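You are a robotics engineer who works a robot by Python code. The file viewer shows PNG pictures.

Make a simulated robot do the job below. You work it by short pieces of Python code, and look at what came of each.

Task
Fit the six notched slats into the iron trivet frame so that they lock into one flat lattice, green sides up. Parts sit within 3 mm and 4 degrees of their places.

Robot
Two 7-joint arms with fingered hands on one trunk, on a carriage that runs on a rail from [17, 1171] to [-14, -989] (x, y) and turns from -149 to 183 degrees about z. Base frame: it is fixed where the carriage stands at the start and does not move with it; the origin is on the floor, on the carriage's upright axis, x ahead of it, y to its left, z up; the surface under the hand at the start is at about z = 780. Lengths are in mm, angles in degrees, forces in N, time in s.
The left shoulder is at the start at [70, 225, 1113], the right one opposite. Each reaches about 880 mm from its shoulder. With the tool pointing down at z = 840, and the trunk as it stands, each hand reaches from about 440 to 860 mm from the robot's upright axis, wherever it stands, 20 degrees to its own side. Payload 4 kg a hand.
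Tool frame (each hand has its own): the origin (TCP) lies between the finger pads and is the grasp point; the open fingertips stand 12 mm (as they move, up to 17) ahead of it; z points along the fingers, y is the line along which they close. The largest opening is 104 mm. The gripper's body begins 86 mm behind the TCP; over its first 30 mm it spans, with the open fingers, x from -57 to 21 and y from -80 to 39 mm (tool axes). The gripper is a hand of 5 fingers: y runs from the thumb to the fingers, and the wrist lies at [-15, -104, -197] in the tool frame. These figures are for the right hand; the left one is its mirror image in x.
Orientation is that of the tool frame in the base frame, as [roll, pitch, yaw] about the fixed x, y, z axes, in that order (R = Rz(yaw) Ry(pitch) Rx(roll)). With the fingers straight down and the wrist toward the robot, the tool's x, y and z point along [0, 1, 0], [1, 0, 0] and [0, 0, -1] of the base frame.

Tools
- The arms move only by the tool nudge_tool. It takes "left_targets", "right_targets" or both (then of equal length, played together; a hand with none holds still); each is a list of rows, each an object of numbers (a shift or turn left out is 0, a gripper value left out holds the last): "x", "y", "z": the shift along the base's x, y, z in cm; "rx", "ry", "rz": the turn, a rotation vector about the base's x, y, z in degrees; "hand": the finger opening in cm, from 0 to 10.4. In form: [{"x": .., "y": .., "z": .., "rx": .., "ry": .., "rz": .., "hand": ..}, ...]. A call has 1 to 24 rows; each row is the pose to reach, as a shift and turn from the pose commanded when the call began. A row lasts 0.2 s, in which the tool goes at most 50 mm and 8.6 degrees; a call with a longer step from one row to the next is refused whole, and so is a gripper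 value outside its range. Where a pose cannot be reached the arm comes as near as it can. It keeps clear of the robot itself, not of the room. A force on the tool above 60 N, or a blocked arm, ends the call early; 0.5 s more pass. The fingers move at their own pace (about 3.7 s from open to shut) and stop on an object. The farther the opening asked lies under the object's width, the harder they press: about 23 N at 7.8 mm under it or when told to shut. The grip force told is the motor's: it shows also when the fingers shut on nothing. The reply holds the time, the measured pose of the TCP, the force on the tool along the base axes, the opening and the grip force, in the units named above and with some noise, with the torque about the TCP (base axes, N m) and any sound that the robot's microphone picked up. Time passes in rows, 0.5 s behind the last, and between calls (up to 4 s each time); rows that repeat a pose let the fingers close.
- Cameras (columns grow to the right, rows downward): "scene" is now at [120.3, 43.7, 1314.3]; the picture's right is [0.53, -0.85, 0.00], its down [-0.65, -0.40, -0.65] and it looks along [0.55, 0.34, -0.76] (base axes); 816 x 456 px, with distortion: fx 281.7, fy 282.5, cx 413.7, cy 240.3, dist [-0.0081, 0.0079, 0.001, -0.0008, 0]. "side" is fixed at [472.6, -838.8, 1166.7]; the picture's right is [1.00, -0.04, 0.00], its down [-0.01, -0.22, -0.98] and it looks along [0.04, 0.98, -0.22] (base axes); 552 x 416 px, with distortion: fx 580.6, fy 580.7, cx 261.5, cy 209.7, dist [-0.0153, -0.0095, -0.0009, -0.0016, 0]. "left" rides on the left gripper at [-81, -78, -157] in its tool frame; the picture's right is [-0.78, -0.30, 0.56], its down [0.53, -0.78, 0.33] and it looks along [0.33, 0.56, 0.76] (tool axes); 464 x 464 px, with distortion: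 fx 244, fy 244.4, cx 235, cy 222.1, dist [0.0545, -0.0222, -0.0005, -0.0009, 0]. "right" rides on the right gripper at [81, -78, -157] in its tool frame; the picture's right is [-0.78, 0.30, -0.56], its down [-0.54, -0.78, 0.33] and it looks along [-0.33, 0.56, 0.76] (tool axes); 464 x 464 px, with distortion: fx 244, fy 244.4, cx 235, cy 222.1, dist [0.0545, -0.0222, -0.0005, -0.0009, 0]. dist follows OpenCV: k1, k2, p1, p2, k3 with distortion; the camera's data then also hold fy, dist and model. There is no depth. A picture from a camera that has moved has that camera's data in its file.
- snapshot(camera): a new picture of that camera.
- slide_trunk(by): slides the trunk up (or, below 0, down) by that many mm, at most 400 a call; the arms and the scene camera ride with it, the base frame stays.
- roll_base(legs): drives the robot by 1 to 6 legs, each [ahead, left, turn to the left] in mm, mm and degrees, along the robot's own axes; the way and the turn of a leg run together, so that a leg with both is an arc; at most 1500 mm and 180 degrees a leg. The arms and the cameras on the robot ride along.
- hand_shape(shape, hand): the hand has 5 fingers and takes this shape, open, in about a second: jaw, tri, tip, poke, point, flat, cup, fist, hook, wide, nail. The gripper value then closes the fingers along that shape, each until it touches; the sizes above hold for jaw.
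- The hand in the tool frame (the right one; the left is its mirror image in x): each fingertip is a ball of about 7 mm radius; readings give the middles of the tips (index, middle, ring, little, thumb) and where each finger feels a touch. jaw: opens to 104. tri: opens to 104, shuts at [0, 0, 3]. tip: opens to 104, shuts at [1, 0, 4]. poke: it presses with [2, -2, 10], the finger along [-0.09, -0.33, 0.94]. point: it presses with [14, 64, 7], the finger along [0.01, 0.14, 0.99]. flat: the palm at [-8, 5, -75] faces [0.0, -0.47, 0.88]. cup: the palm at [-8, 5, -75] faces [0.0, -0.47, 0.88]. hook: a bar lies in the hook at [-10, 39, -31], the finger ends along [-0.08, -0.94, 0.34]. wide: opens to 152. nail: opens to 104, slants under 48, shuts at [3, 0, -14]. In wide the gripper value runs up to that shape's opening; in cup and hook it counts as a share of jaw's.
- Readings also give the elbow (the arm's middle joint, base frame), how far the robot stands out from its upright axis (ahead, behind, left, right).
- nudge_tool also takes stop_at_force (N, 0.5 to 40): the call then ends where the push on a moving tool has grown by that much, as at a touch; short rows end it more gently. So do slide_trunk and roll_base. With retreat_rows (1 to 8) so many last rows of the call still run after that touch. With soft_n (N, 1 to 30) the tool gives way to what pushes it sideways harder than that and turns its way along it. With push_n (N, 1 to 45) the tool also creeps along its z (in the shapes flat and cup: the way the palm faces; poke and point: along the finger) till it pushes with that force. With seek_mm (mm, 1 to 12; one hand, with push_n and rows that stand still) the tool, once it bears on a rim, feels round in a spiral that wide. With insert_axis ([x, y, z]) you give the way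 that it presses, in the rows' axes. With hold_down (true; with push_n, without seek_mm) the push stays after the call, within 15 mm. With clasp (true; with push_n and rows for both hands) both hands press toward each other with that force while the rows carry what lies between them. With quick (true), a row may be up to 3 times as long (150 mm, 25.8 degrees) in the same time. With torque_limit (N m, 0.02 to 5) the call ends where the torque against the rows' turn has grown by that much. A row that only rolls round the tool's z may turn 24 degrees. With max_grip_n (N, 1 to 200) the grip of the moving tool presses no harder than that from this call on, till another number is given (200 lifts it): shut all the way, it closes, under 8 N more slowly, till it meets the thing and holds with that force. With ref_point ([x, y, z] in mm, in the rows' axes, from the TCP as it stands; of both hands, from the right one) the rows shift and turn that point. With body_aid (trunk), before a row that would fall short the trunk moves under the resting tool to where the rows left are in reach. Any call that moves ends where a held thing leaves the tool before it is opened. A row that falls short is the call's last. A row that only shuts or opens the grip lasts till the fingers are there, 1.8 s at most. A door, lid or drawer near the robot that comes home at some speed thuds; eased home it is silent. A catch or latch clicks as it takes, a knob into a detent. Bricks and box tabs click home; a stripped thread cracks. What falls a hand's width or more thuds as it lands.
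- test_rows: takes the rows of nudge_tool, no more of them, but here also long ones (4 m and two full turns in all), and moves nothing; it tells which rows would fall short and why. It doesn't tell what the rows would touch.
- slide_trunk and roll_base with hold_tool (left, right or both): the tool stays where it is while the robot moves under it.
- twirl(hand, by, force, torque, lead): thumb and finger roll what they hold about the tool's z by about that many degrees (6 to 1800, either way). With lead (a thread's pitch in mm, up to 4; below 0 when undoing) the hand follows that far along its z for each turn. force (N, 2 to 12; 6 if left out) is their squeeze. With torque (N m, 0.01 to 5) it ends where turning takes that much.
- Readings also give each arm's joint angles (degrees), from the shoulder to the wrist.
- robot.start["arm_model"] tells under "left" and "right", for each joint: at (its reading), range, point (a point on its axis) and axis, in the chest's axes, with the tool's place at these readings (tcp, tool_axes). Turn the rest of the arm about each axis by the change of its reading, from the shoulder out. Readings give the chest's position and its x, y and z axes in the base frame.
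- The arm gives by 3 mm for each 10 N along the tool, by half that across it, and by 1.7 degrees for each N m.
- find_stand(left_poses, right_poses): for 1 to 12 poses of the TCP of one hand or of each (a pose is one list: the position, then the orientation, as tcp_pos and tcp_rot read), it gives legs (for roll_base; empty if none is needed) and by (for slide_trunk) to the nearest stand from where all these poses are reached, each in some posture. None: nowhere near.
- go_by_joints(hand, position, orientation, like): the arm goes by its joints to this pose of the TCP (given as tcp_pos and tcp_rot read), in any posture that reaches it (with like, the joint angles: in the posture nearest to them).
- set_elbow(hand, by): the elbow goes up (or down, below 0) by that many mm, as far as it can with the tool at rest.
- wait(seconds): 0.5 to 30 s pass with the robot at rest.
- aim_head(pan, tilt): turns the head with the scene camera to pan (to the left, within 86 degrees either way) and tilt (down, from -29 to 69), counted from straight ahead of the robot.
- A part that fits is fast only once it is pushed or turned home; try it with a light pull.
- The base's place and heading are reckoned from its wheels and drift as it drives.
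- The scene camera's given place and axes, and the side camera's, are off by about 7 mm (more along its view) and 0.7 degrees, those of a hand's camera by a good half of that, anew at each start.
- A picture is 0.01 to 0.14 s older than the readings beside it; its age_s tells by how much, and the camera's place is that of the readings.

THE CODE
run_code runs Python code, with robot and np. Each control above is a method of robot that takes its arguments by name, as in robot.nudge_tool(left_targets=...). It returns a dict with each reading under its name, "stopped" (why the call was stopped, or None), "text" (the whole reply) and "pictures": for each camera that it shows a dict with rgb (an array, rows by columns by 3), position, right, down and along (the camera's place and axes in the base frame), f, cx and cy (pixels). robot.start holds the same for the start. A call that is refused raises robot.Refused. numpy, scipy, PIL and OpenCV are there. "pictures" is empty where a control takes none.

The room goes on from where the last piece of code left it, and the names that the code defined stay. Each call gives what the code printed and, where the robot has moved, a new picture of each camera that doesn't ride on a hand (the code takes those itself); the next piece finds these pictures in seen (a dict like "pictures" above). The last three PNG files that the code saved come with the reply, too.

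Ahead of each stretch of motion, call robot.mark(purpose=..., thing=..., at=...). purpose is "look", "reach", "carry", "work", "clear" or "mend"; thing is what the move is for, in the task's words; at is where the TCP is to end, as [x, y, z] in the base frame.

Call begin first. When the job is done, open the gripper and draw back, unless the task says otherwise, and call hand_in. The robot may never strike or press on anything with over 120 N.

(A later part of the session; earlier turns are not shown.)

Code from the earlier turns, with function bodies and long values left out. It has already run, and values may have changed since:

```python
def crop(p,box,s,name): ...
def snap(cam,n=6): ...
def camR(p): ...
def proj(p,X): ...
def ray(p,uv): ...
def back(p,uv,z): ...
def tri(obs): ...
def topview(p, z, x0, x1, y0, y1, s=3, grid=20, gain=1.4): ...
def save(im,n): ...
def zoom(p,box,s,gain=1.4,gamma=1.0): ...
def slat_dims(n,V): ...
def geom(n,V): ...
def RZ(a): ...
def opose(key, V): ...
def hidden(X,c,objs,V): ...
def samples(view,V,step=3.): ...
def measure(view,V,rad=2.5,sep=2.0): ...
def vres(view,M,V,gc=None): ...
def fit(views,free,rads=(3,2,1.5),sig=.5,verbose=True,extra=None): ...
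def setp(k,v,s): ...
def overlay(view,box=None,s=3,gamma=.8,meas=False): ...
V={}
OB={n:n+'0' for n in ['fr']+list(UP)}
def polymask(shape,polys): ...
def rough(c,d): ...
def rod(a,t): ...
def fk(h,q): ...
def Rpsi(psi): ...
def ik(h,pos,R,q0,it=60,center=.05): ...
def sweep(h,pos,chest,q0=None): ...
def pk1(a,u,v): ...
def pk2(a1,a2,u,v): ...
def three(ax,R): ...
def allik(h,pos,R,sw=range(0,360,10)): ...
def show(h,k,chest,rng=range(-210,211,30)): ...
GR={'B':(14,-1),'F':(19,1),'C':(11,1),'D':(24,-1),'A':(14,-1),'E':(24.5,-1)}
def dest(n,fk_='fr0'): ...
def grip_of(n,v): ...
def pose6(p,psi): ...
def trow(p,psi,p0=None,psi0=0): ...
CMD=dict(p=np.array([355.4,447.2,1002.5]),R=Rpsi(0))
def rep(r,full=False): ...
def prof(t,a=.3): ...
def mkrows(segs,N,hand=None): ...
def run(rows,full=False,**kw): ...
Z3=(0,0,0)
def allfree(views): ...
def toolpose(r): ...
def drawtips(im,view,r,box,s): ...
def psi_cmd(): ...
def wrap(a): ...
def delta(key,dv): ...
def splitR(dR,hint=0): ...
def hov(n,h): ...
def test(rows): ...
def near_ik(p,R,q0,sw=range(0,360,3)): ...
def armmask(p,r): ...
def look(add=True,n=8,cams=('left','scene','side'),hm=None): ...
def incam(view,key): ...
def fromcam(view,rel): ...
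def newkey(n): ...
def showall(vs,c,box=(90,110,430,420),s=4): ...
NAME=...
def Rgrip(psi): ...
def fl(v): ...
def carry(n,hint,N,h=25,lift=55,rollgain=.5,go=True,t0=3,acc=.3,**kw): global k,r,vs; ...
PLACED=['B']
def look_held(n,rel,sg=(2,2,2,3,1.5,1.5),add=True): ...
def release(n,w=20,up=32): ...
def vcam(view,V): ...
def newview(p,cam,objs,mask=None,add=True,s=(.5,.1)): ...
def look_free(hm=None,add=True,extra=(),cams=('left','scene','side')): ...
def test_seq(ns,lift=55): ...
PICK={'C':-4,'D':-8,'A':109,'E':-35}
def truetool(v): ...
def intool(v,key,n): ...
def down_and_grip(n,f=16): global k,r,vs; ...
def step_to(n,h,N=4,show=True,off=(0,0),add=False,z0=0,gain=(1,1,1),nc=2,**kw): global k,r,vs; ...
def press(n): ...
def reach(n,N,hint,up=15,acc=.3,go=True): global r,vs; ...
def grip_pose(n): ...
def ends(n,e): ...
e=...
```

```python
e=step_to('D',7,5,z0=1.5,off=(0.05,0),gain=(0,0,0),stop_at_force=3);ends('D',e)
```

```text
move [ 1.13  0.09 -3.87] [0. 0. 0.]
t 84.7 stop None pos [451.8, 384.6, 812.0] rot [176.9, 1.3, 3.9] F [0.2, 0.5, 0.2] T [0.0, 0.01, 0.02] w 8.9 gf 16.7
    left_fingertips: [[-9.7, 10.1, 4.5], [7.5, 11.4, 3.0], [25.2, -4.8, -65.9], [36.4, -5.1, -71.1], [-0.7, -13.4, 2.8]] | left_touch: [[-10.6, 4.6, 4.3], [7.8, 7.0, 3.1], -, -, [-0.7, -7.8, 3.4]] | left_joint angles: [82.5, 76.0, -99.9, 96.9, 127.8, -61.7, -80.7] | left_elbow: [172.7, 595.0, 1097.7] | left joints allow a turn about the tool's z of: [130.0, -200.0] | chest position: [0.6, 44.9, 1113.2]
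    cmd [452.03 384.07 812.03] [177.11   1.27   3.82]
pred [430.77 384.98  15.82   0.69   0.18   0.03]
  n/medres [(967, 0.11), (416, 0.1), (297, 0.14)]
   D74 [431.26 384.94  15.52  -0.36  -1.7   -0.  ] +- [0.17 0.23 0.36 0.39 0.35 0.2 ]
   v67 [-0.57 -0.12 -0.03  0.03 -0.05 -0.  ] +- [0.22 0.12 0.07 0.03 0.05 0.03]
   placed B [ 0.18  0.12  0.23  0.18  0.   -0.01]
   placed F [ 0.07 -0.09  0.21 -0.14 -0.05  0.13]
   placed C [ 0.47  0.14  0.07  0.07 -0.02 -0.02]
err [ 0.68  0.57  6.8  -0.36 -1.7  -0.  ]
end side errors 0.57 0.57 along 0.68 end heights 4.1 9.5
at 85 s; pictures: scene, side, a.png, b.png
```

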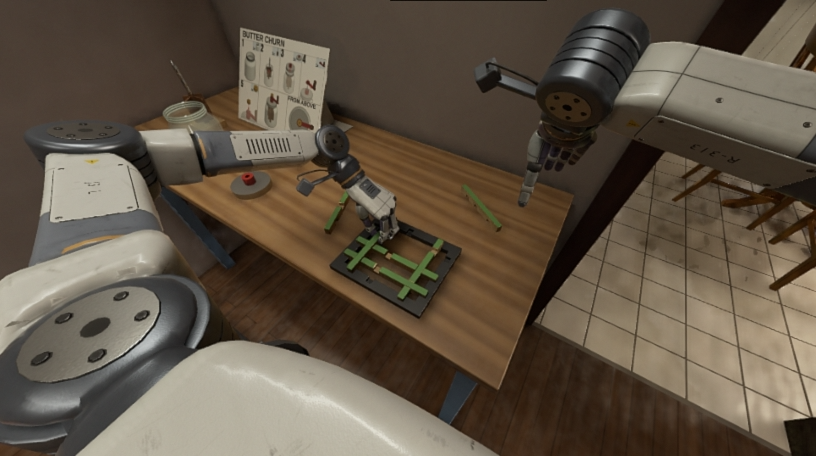

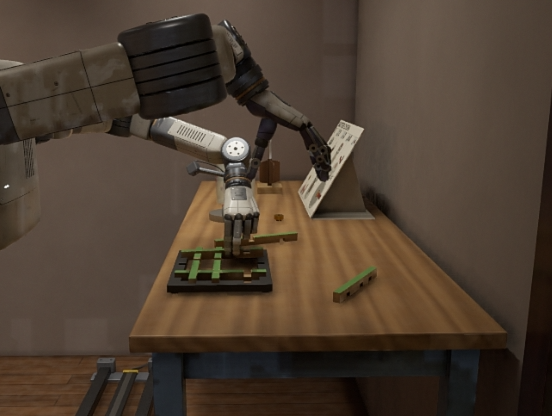

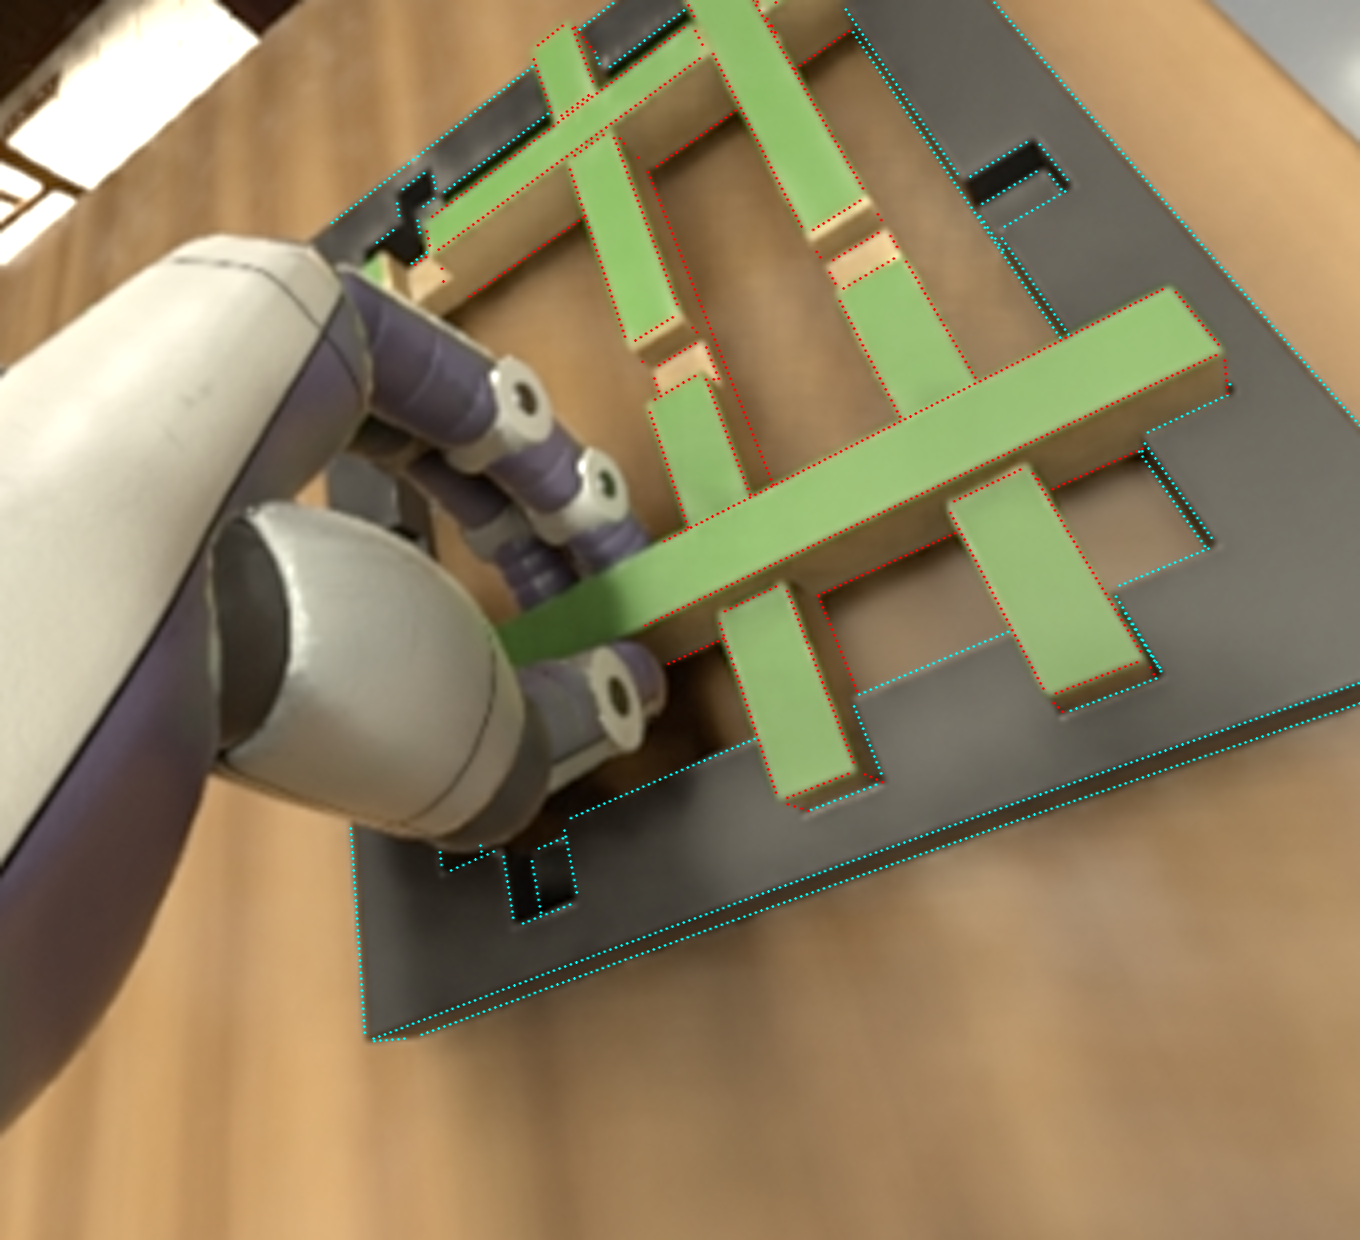

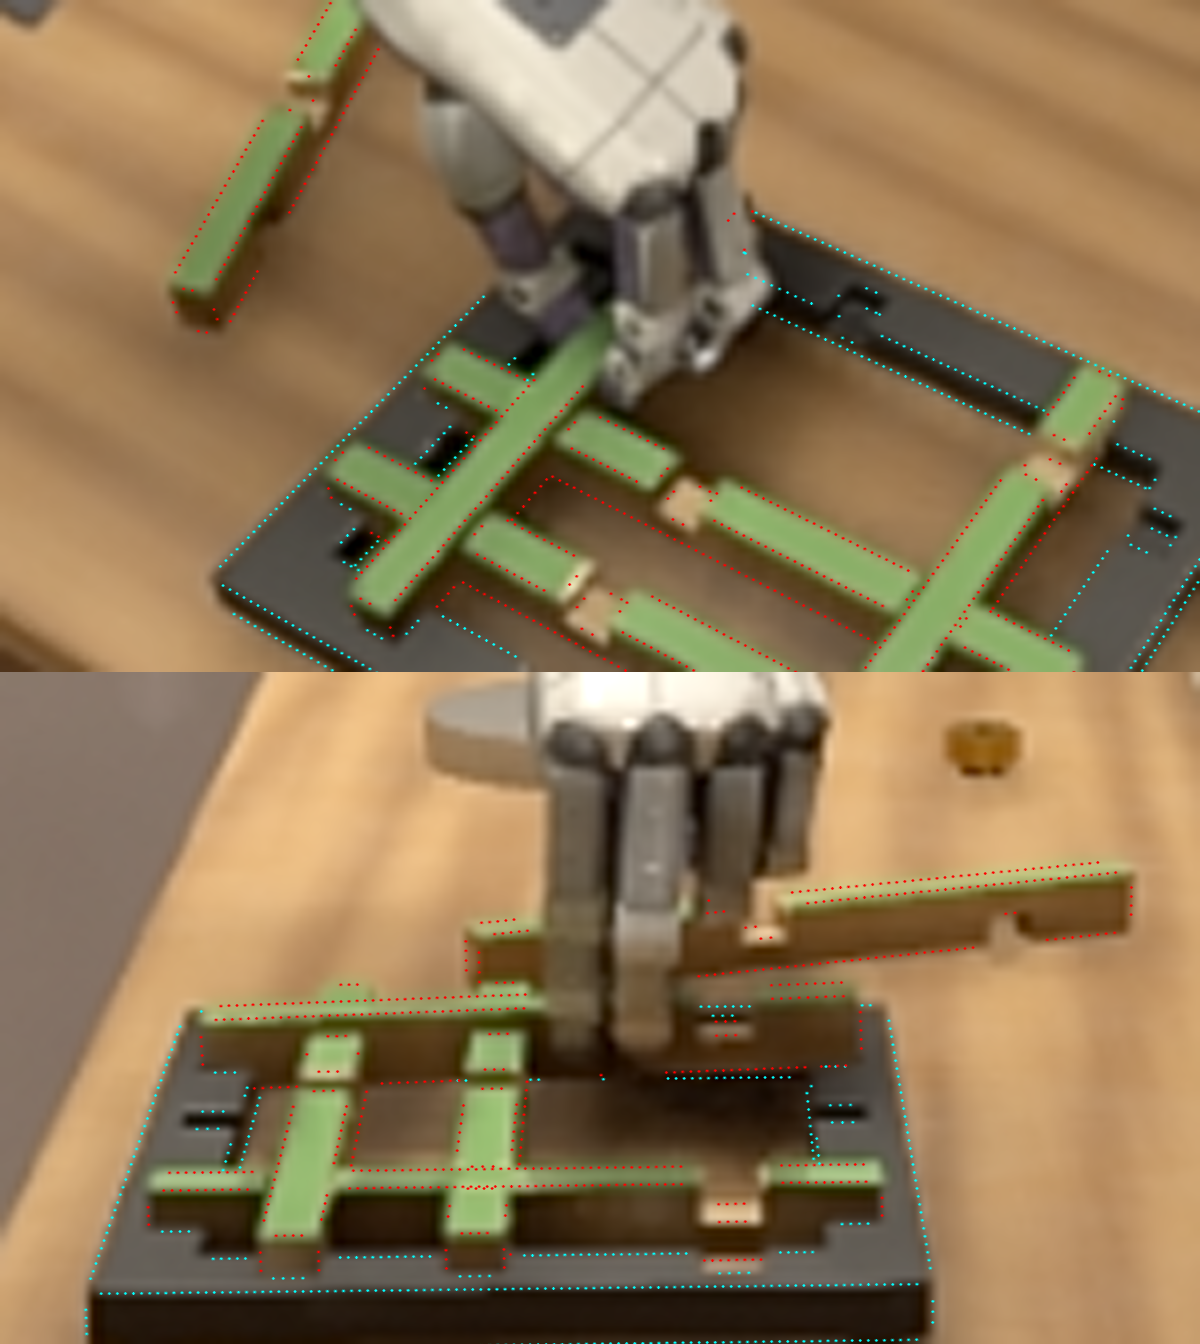

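```python
e=step_to('D',6.8,2,off=(-.5,-.2),gain=(0,.3,0),stop_at_force=4);ends('D',e)
```

```text
move [-1.03 -0.77 -0.19] [0.   0.51 0.  ]
t 85.5 stop None pos [450.7, 382.6, 812.3] rot [177.1, 1.8, 3.9] F [1.3, 0.0, 0.0] T [0.0, -0.02, 0.0] w 8.9 gf 16.3
    left_fingertips: [[-9.7, 10.1, 4.5], [7.5, 11.4, 3.0], [25.2, -4.8, -65.9], [36.4, -5.1, -71.1], [-0.7, -13.4, 2.8]] | left_touch: [[-10.2, 5.0, 4.4], [7.9, 7.2, 2.6], -, -, [-1.6, -8.5, 2.8]] | left_joint angles: [82.6, 75.7, -99.9, 96.8, 127.7, -62.1, -80.0] | left_elbow: [172.1, 593.6, 1097.7] | left joints allow a turn about the tool's z of: [130.0, -200.0] | chest position: [0.9, 45.1, 1113.2]
    cmd [451.41 383.87 812.21] [177.14   1.77   3.82]
pred [430.13 383.32  16.12  -0.26  -1.15   0.06]
  n/medres [(972, 0.1), (410, 0.1), (296, 0.14)]
   D78 [430.38 384.56  16.15   0.14   0.37   0.08] +- [0.17 0.21 0.33 0.38 0.32 0.18]
   v69 [-0.16  1.16  0.1   0.03 -0.13 -0.04] +- [0.22 0.12 0.07 0.03 0.05 0.03]
   placed B [-0.1  -0.    0.19  0.28  0.01  0.12]
   placed F [ 0.13 -0.07  0.22 -0.1  -0.04  0.12]
   placed C [0.09 0.02 0.13 0.14 0.02 0.05]
err [-0.2   0.19  7.42  0.14  0.37  0.08]
end side errors 0.06 0.31 along -0.2 end heights 8.0 6.8
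at 86 s; pictures: scene, side, a.png, b.png
```

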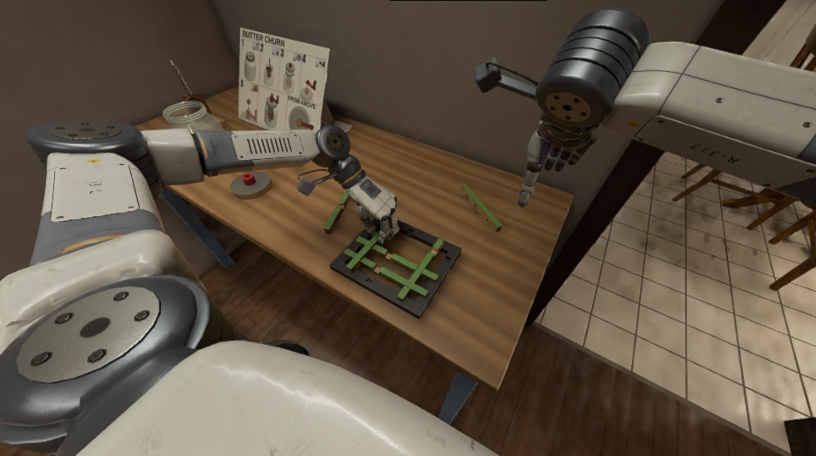

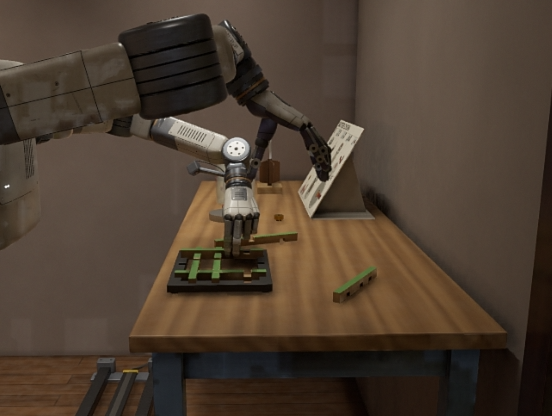

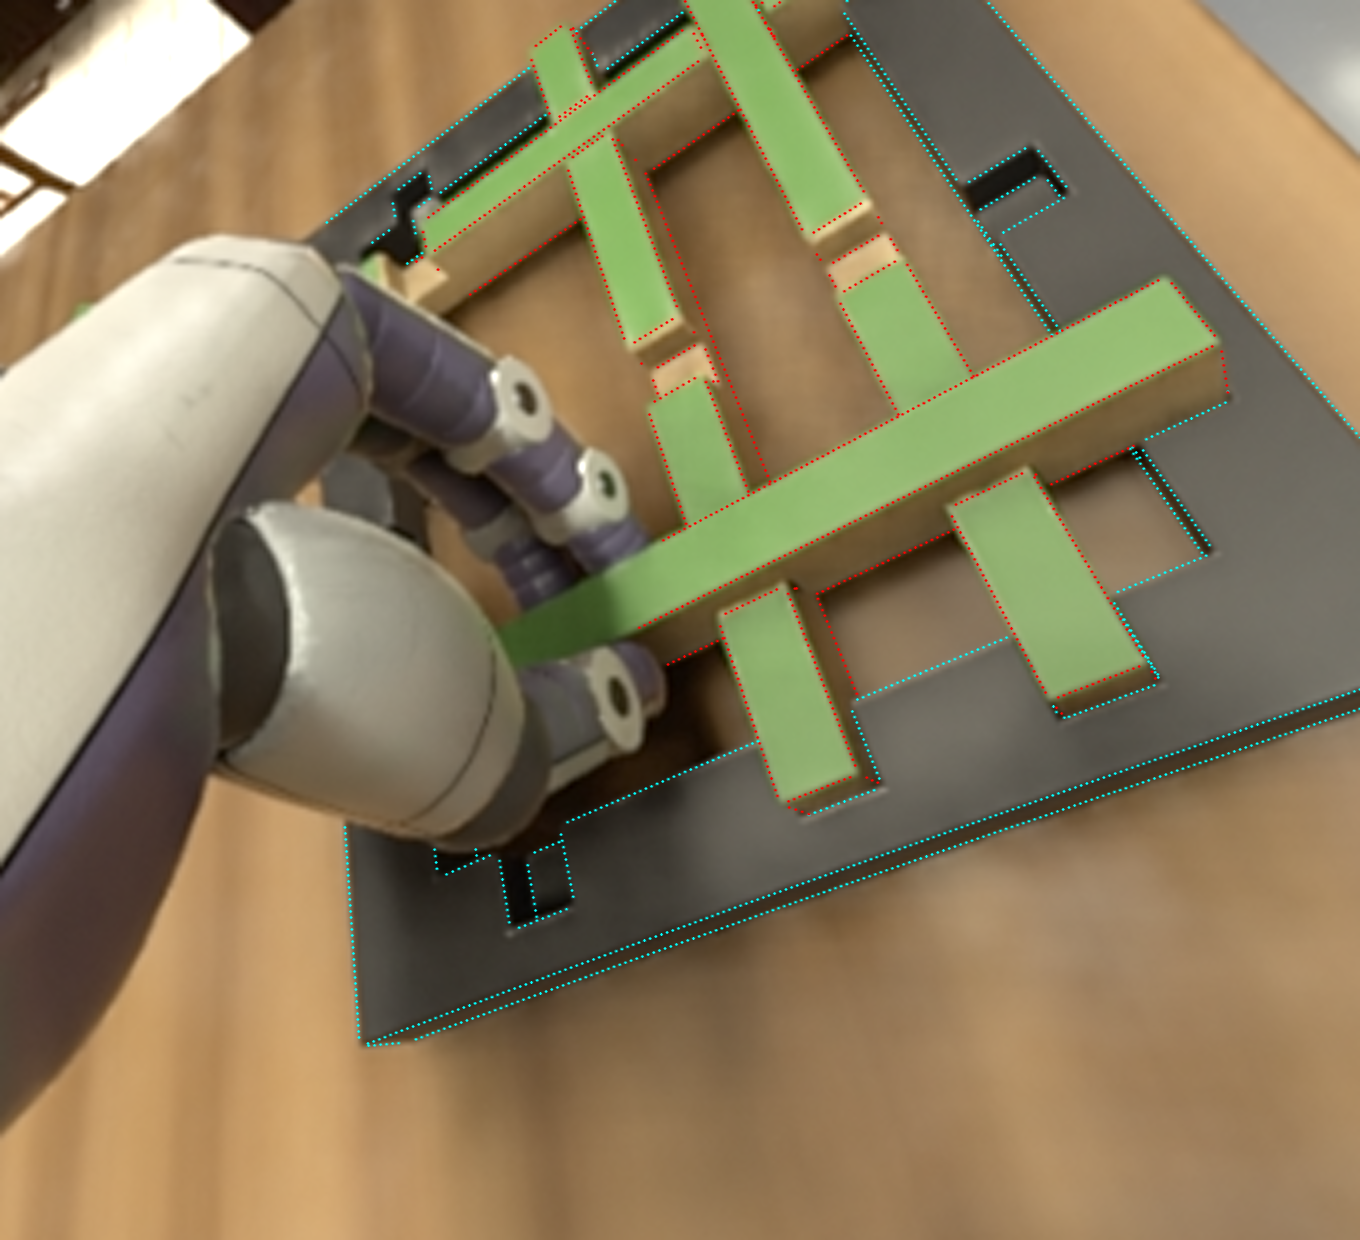

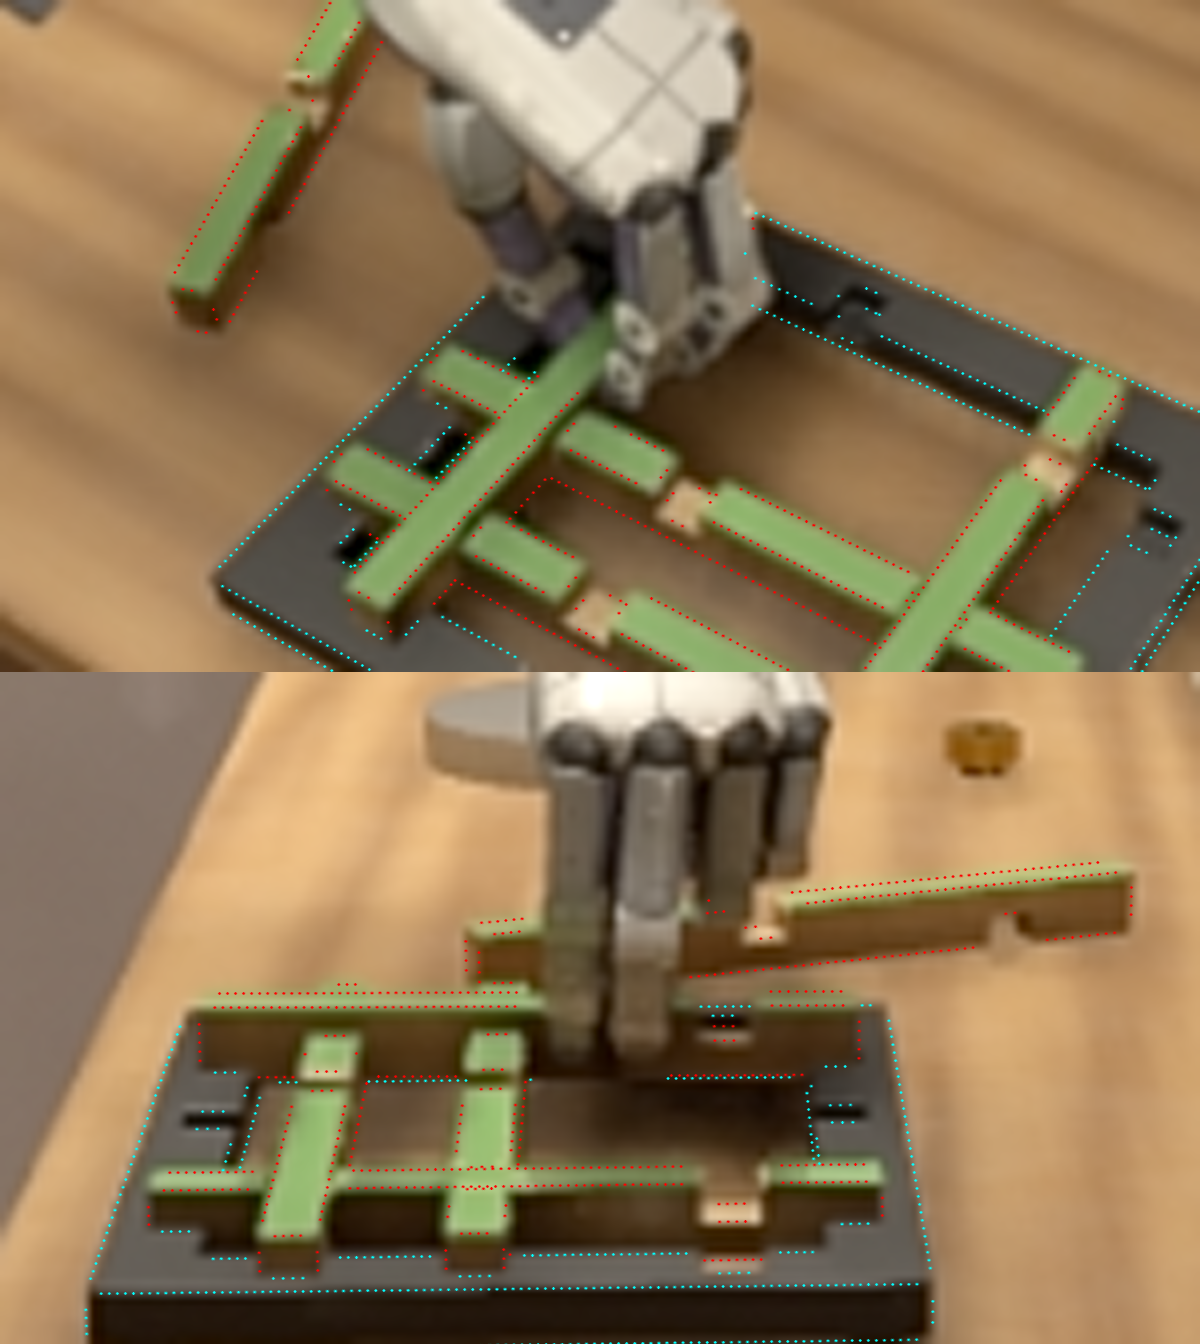

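```python
e=press('D')
```

```text
move [ 0.15 -0.17 -9.55] [-0.07 -0.19  0.  ]
t 87.4 stop stopped in row 5 (left hand): the force on the tool changed by as much as was asked; the commanded pose now lies on the row's line, as far along as the tool got pos [450.7, 383.1, 805.0] rot [177.1, 1.8, 3.9] F [0.7, 0.4, 1.2] T [0.03, 0.0, -0.01] w 8.9 gf 16.4
    left_fingertips: [[-9.8, 8.9, 4.5], [7.5, 11.4, 3.0], [25.2, -4.8, -65.9], [36.4, -5.1, -71.1], [-0.7, -13.4, 2.8]] | left_touch: [[-9.2, 4.8, 5.1], [8.0, 5.4, 2.9], -, -, [-0.6, -8.3, 3.1]] | left_joint angles: [81.6, 75.2, -99.9, 96.2, 127.7, -61.6, -80.7] | left_elbow: [175.7, 594.1, 1093.4] | left joints allow a turn about the tool's z of: [130.0, -200.0] | chest position: [0.6, 44.9, 1113.1] | stopped in row 5 (left hand): the force on the tool changed by as much as was asked; the commanded pose now lies on the row's line, as far along as the tool got
    cmd [452.06 383.83 805.  ] [177.06   1.59   3.82]
pred [430.37 384.25  10.11   0.11   0.3   -0.  ]
  n/medres [(1034, 0.11), (417, 0.09), (293, 0.15)]
   D82 [430.9  384.55   9.53  -0.57  -0.73   0.39] +- [0.17 0.26 0.35 0.51 0.33 0.19]
   v71 [-0.43  0.51  0.53  0.04 -0.08  0.07] +- [0.2  0.11 0.07 0.03 0.05 0.03]
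   placed B [-0.1   0.04  0.24  0.17  0.02  0.05]
   placed F [ 0.04 -0.04  0.21 -0.1  -0.03  0.13]
   placed C [0.15 0.07 0.13 0.03 0.02 0.03]
err [ 0.32  0.18  0.81 -0.57 -0.73  0.39]
end side errors -0.43 0.79 along 0.32 end heights -0.3 1.9
at 87 s; pictures: scene, side, a.png, b.png
```

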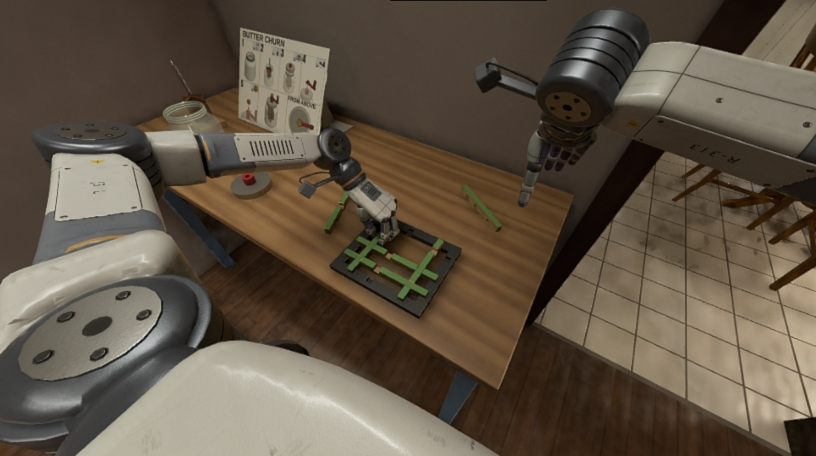

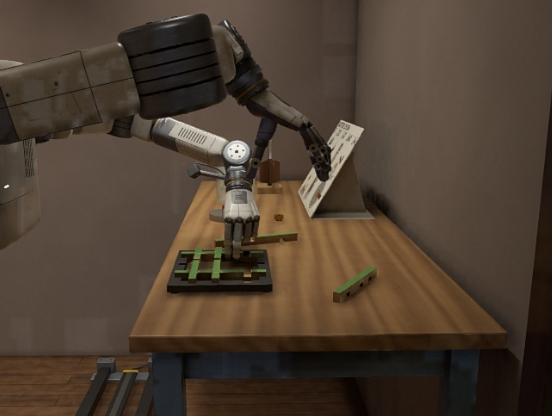

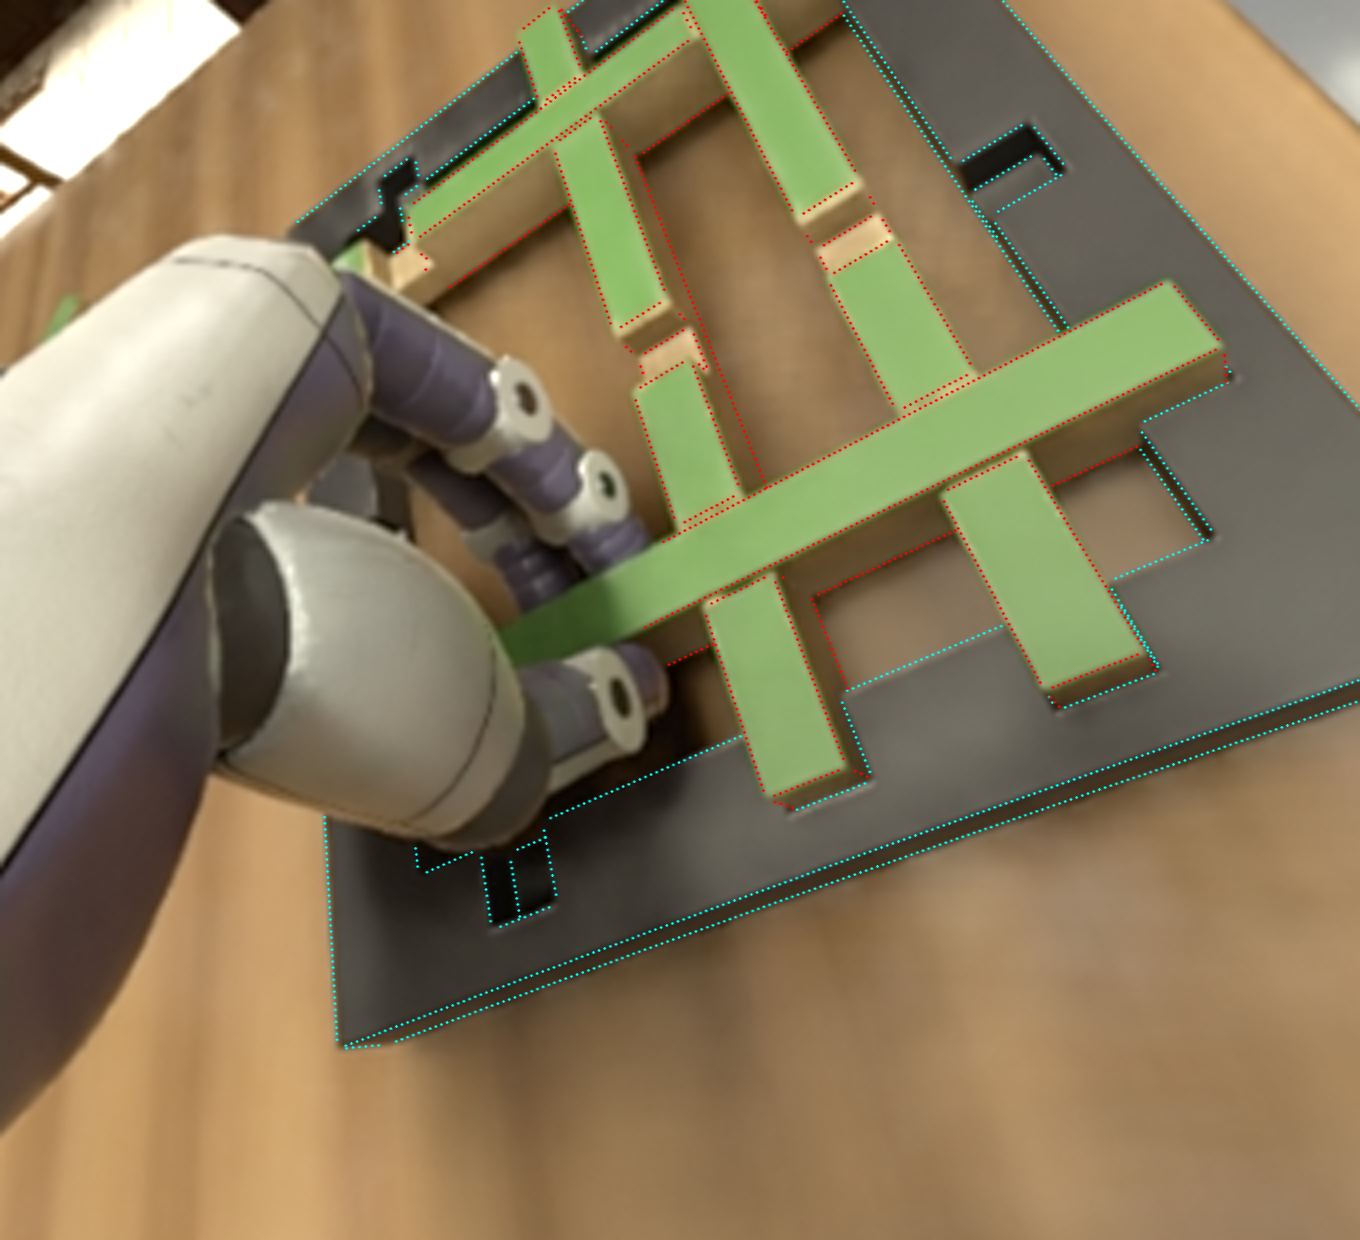

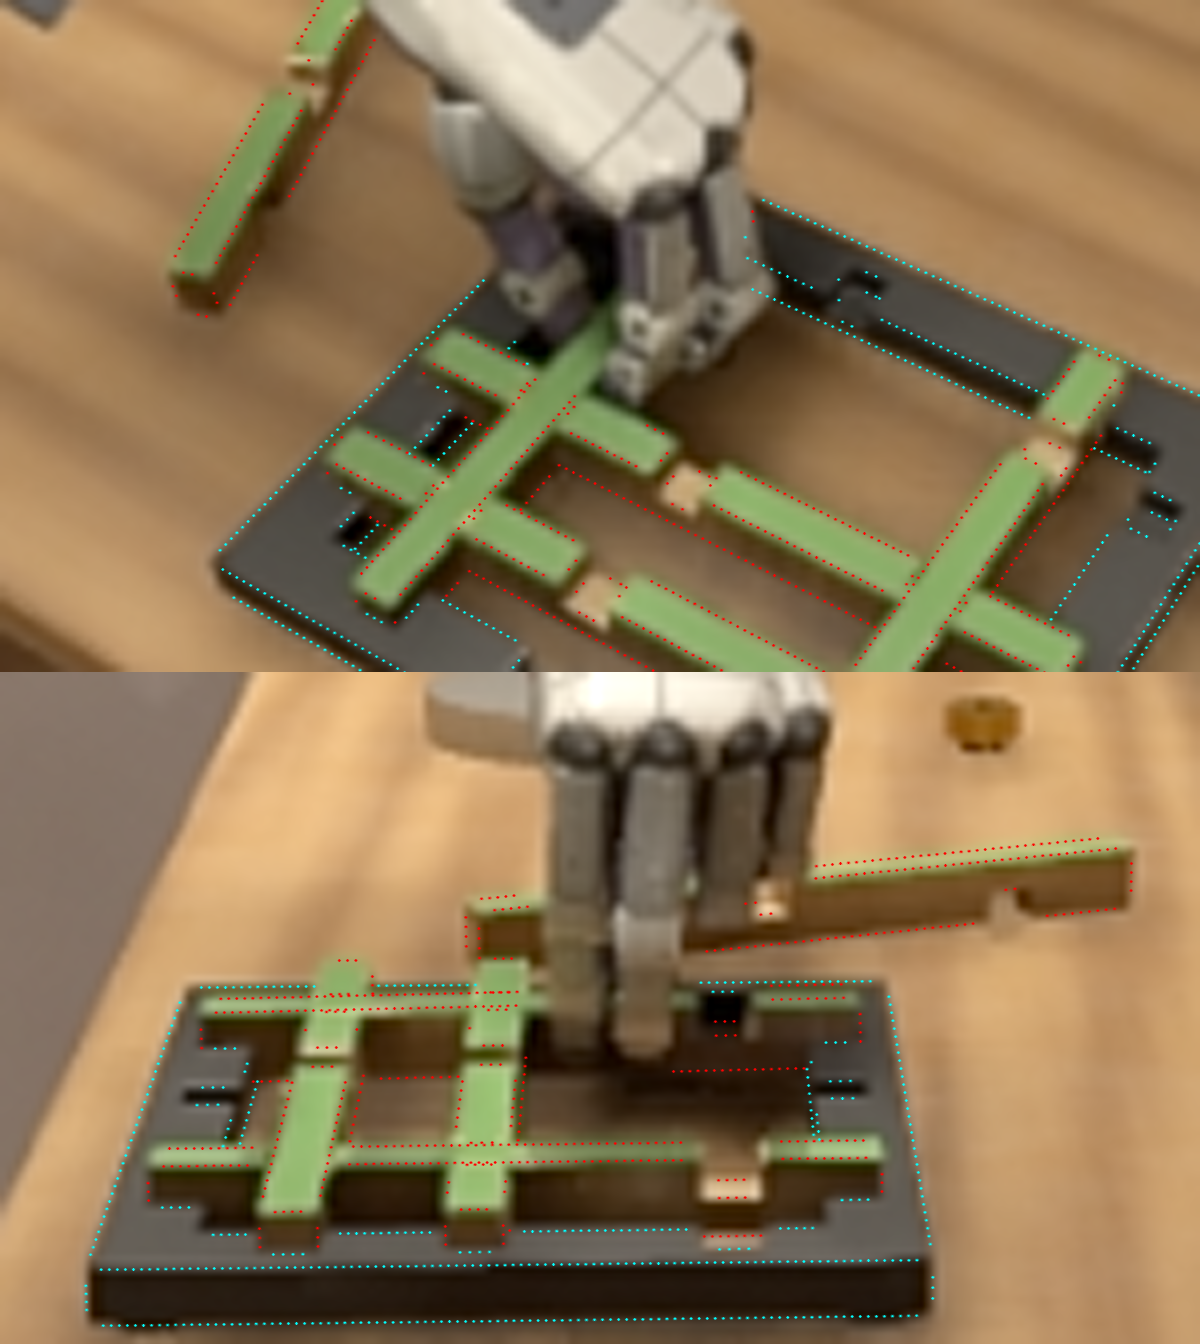

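```python
def release(n,w=20,up=32,ease=1.5):
    robot.mark(purpose='clear',thing=NAME[n],at=fl(CMD['p']+[0,0,up+ease]))
    r=run(mkrows([([0,0,ease],Z3,0,2),([0,0,up],Z3,3,7)],7,hand=w));PLACED.append(n);return r
r=release('D',w=20,ease=.3)
V[OB['D']][5]=0.1
vs=look_free();CMD['p']=truetool(vs[0])[0];showall(vs,CMD['p'])
PSI=[-86];GR['A']=(11,1);PICK['A']=-71;test_seq('A')
```

```text
t 89.7 stop None pos [451.9, 382.8, 837.7] rot [177.1, 1.8, 3.9] F [0.0, 0.2, 0.7] T [0.01, -0.04, 0.0] w 21.6 gf 0.0
    left_fingertips: [[-9.5, 17.2, 4.1], [8.5, 16.4, 2.6], [24.8, -7.4, -55.7], [37.1, -8.6, -62.0], [-0.6, -17.6, 2.8]] | left_joint angles: [84.0, 76.5, -97.6, 97.9, 127.1, -65.0, -77.2] | left_elbow: [169.8, 598.2, 1099.8] | left joints allow a turn about the tool's z of: [130.0, -200.0] | chest position: [0.7, 44.9, 1113.2]
    cmd [452.06 383.83 837.3 ] [177.06   1.59   3.82]
  n/medres [(932, 0.11), (429, 0.09), (320, 0.17)]
   v73 [-0.56  1.3   0.42  0.08 -0.07 -0.12] +- [0.25 0.16 0.08 0.03 0.06 0.03]
   placed B [-0.21 -0.11  0.34  0.45  0.12  0.09]
   placed F [ 0.1  -0.15  0.39 -0.33 -0.19  0.13]
   placed C [ 0.12 -0.18  0.06  0.23  0.1   0.04]
   placed D [ 0.28  0.21  0.72  0.69 -0.23  0.05]
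every row is in reach
at 90 s; pictures: scene, side, a.png, b.png
```

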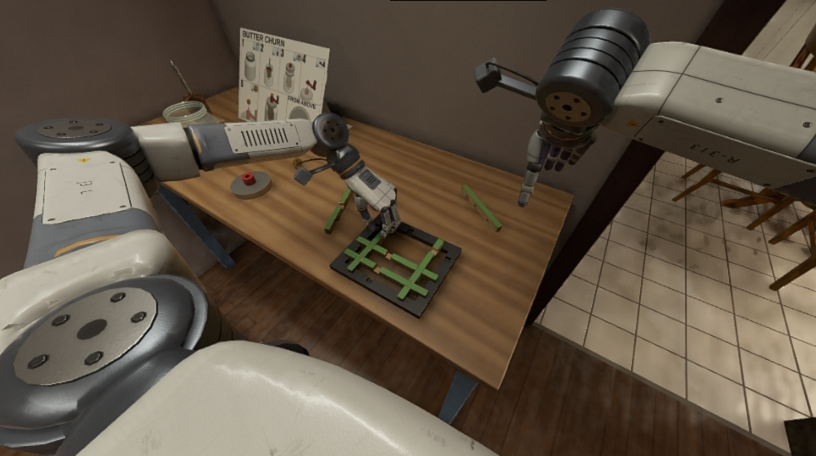

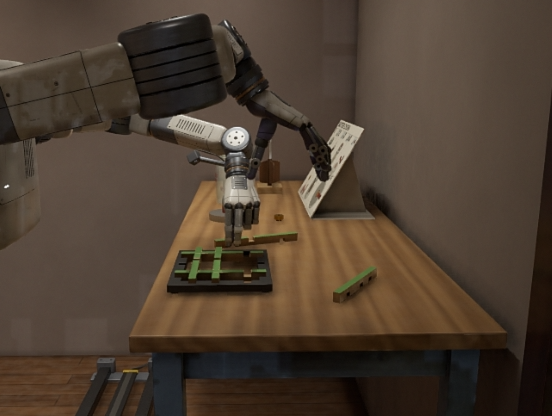

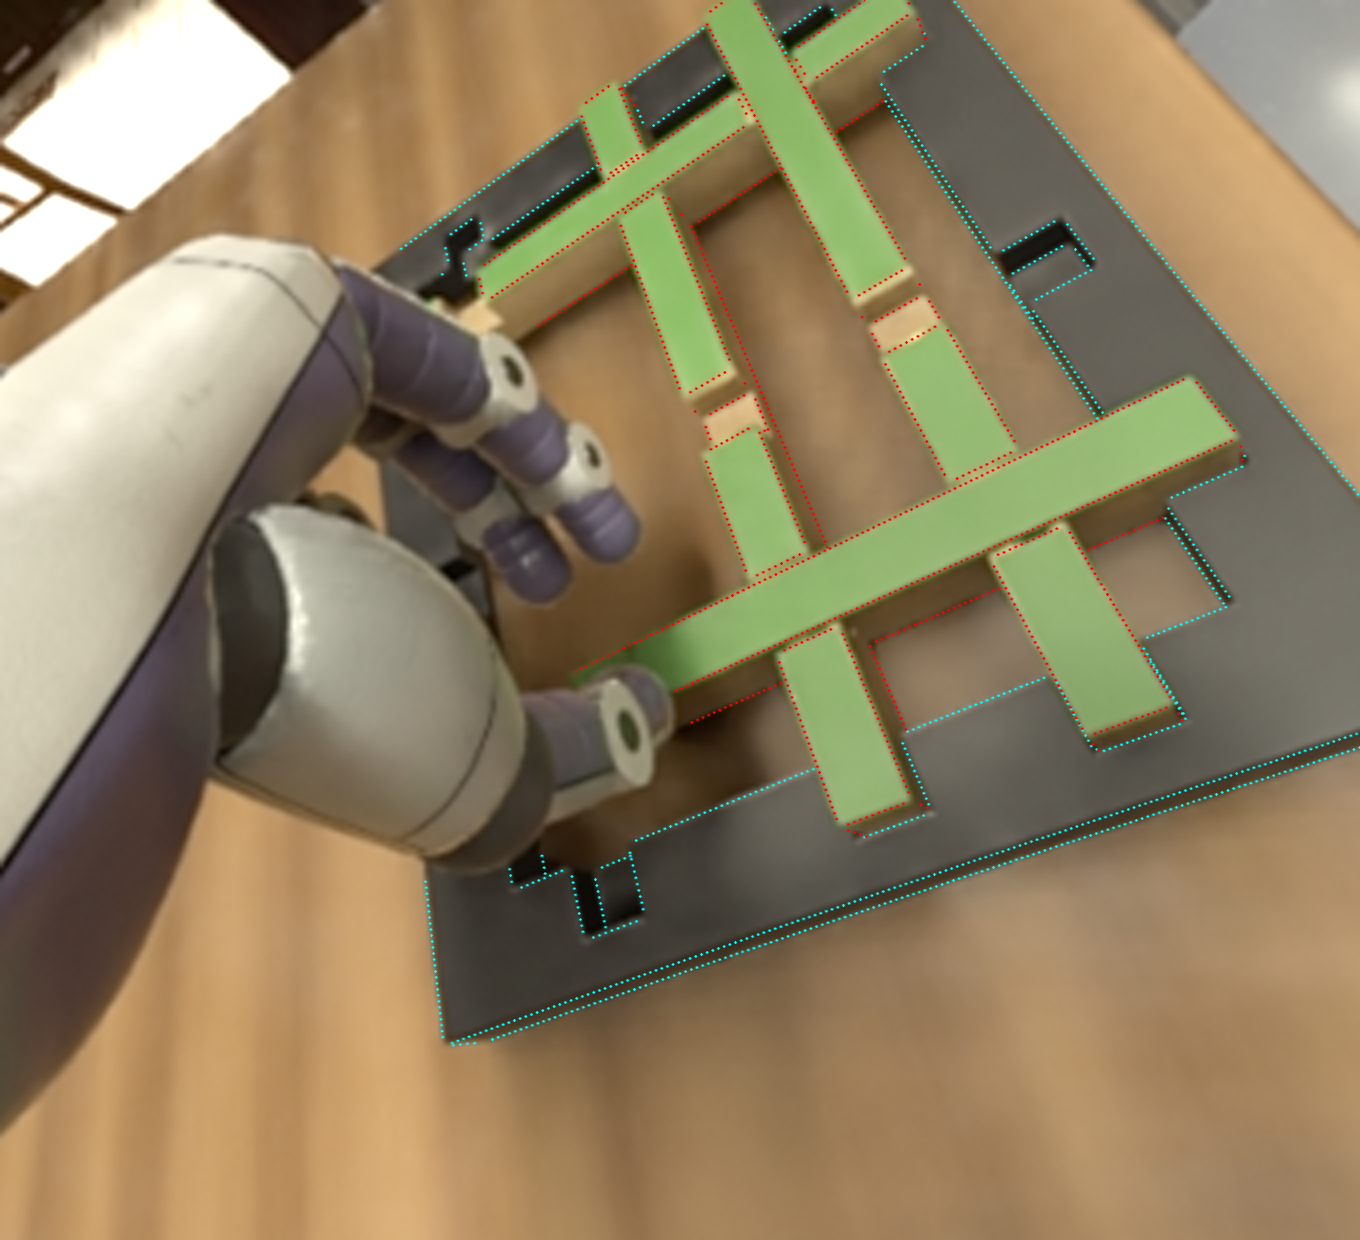

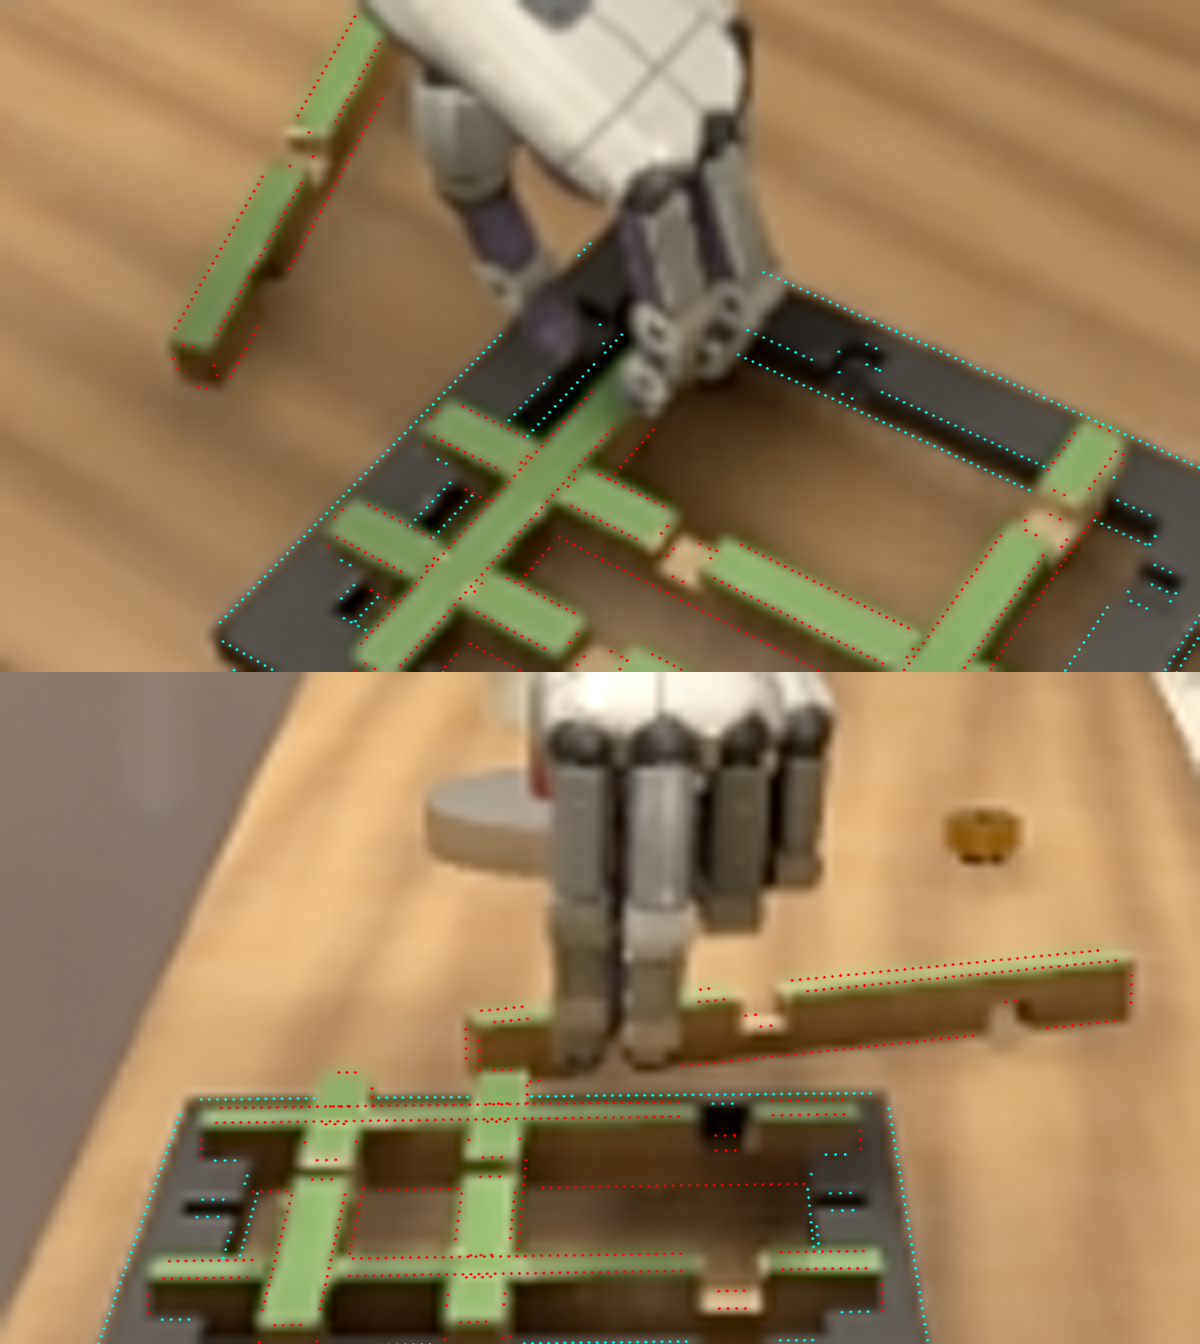

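```python
GR['A']=(10,1)
reach('A',10,15,up=5)
```

```text
[ 67.71 172.16 -10.66] [ 0.64 -1.55  0.  ] 16.341136532289568
every row is in reach
t 92.2 stop None pos [518.9, 555.3, 826.2] rot [177.6, -0.2, 20.1] F [0.6, -0.4, 0.2] T [-0.03, 0.02, 0.0] w 24.9 gf 0.0
    left_fingertips: [[-9.3, 19.1, 4.0], [8.8, 18.9, 2.6], [24.8, -7.4, -55.7], [37.1, -8.6, -62.0], [0.2, -19.5, 3.4]] | left_joint angles: [81.4, 72.1, -96.0, 61.5, 135.3, -73.6, -91.9] | left_elbow: [191.4, 587.8, 1096.2] | left joints allow a turn about the tool's z of: [90.0, -240.0] | chest position: [0.8, 45.0, 1113.2]
    cmd [520.26 554.75 825.78] [177.6    0.    20.16]
  n/medres [(973, 0.13), (466, 0.1), (344, 0.18)]
   v75 [ 0.26 -0.53  2.    0.06 -0.01 -0.15] +- [0.16 0.15 0.16 0.03 0.03 0.03]
   placed B [-0.19 -0.17  0.23  0.12  0.09  0.05]
   placed F [ 0.17 -0.03  0.07 -0.08 -0.17  0.16]
   placed C [ 0.14 -0.14  0.11 -0.1   0.11  0.05]
   placed D [ 0.15 -0.11  0.25  0.   -0.1   0.02]
at 92 s; pictures: scene, side, a.png, b.png
```

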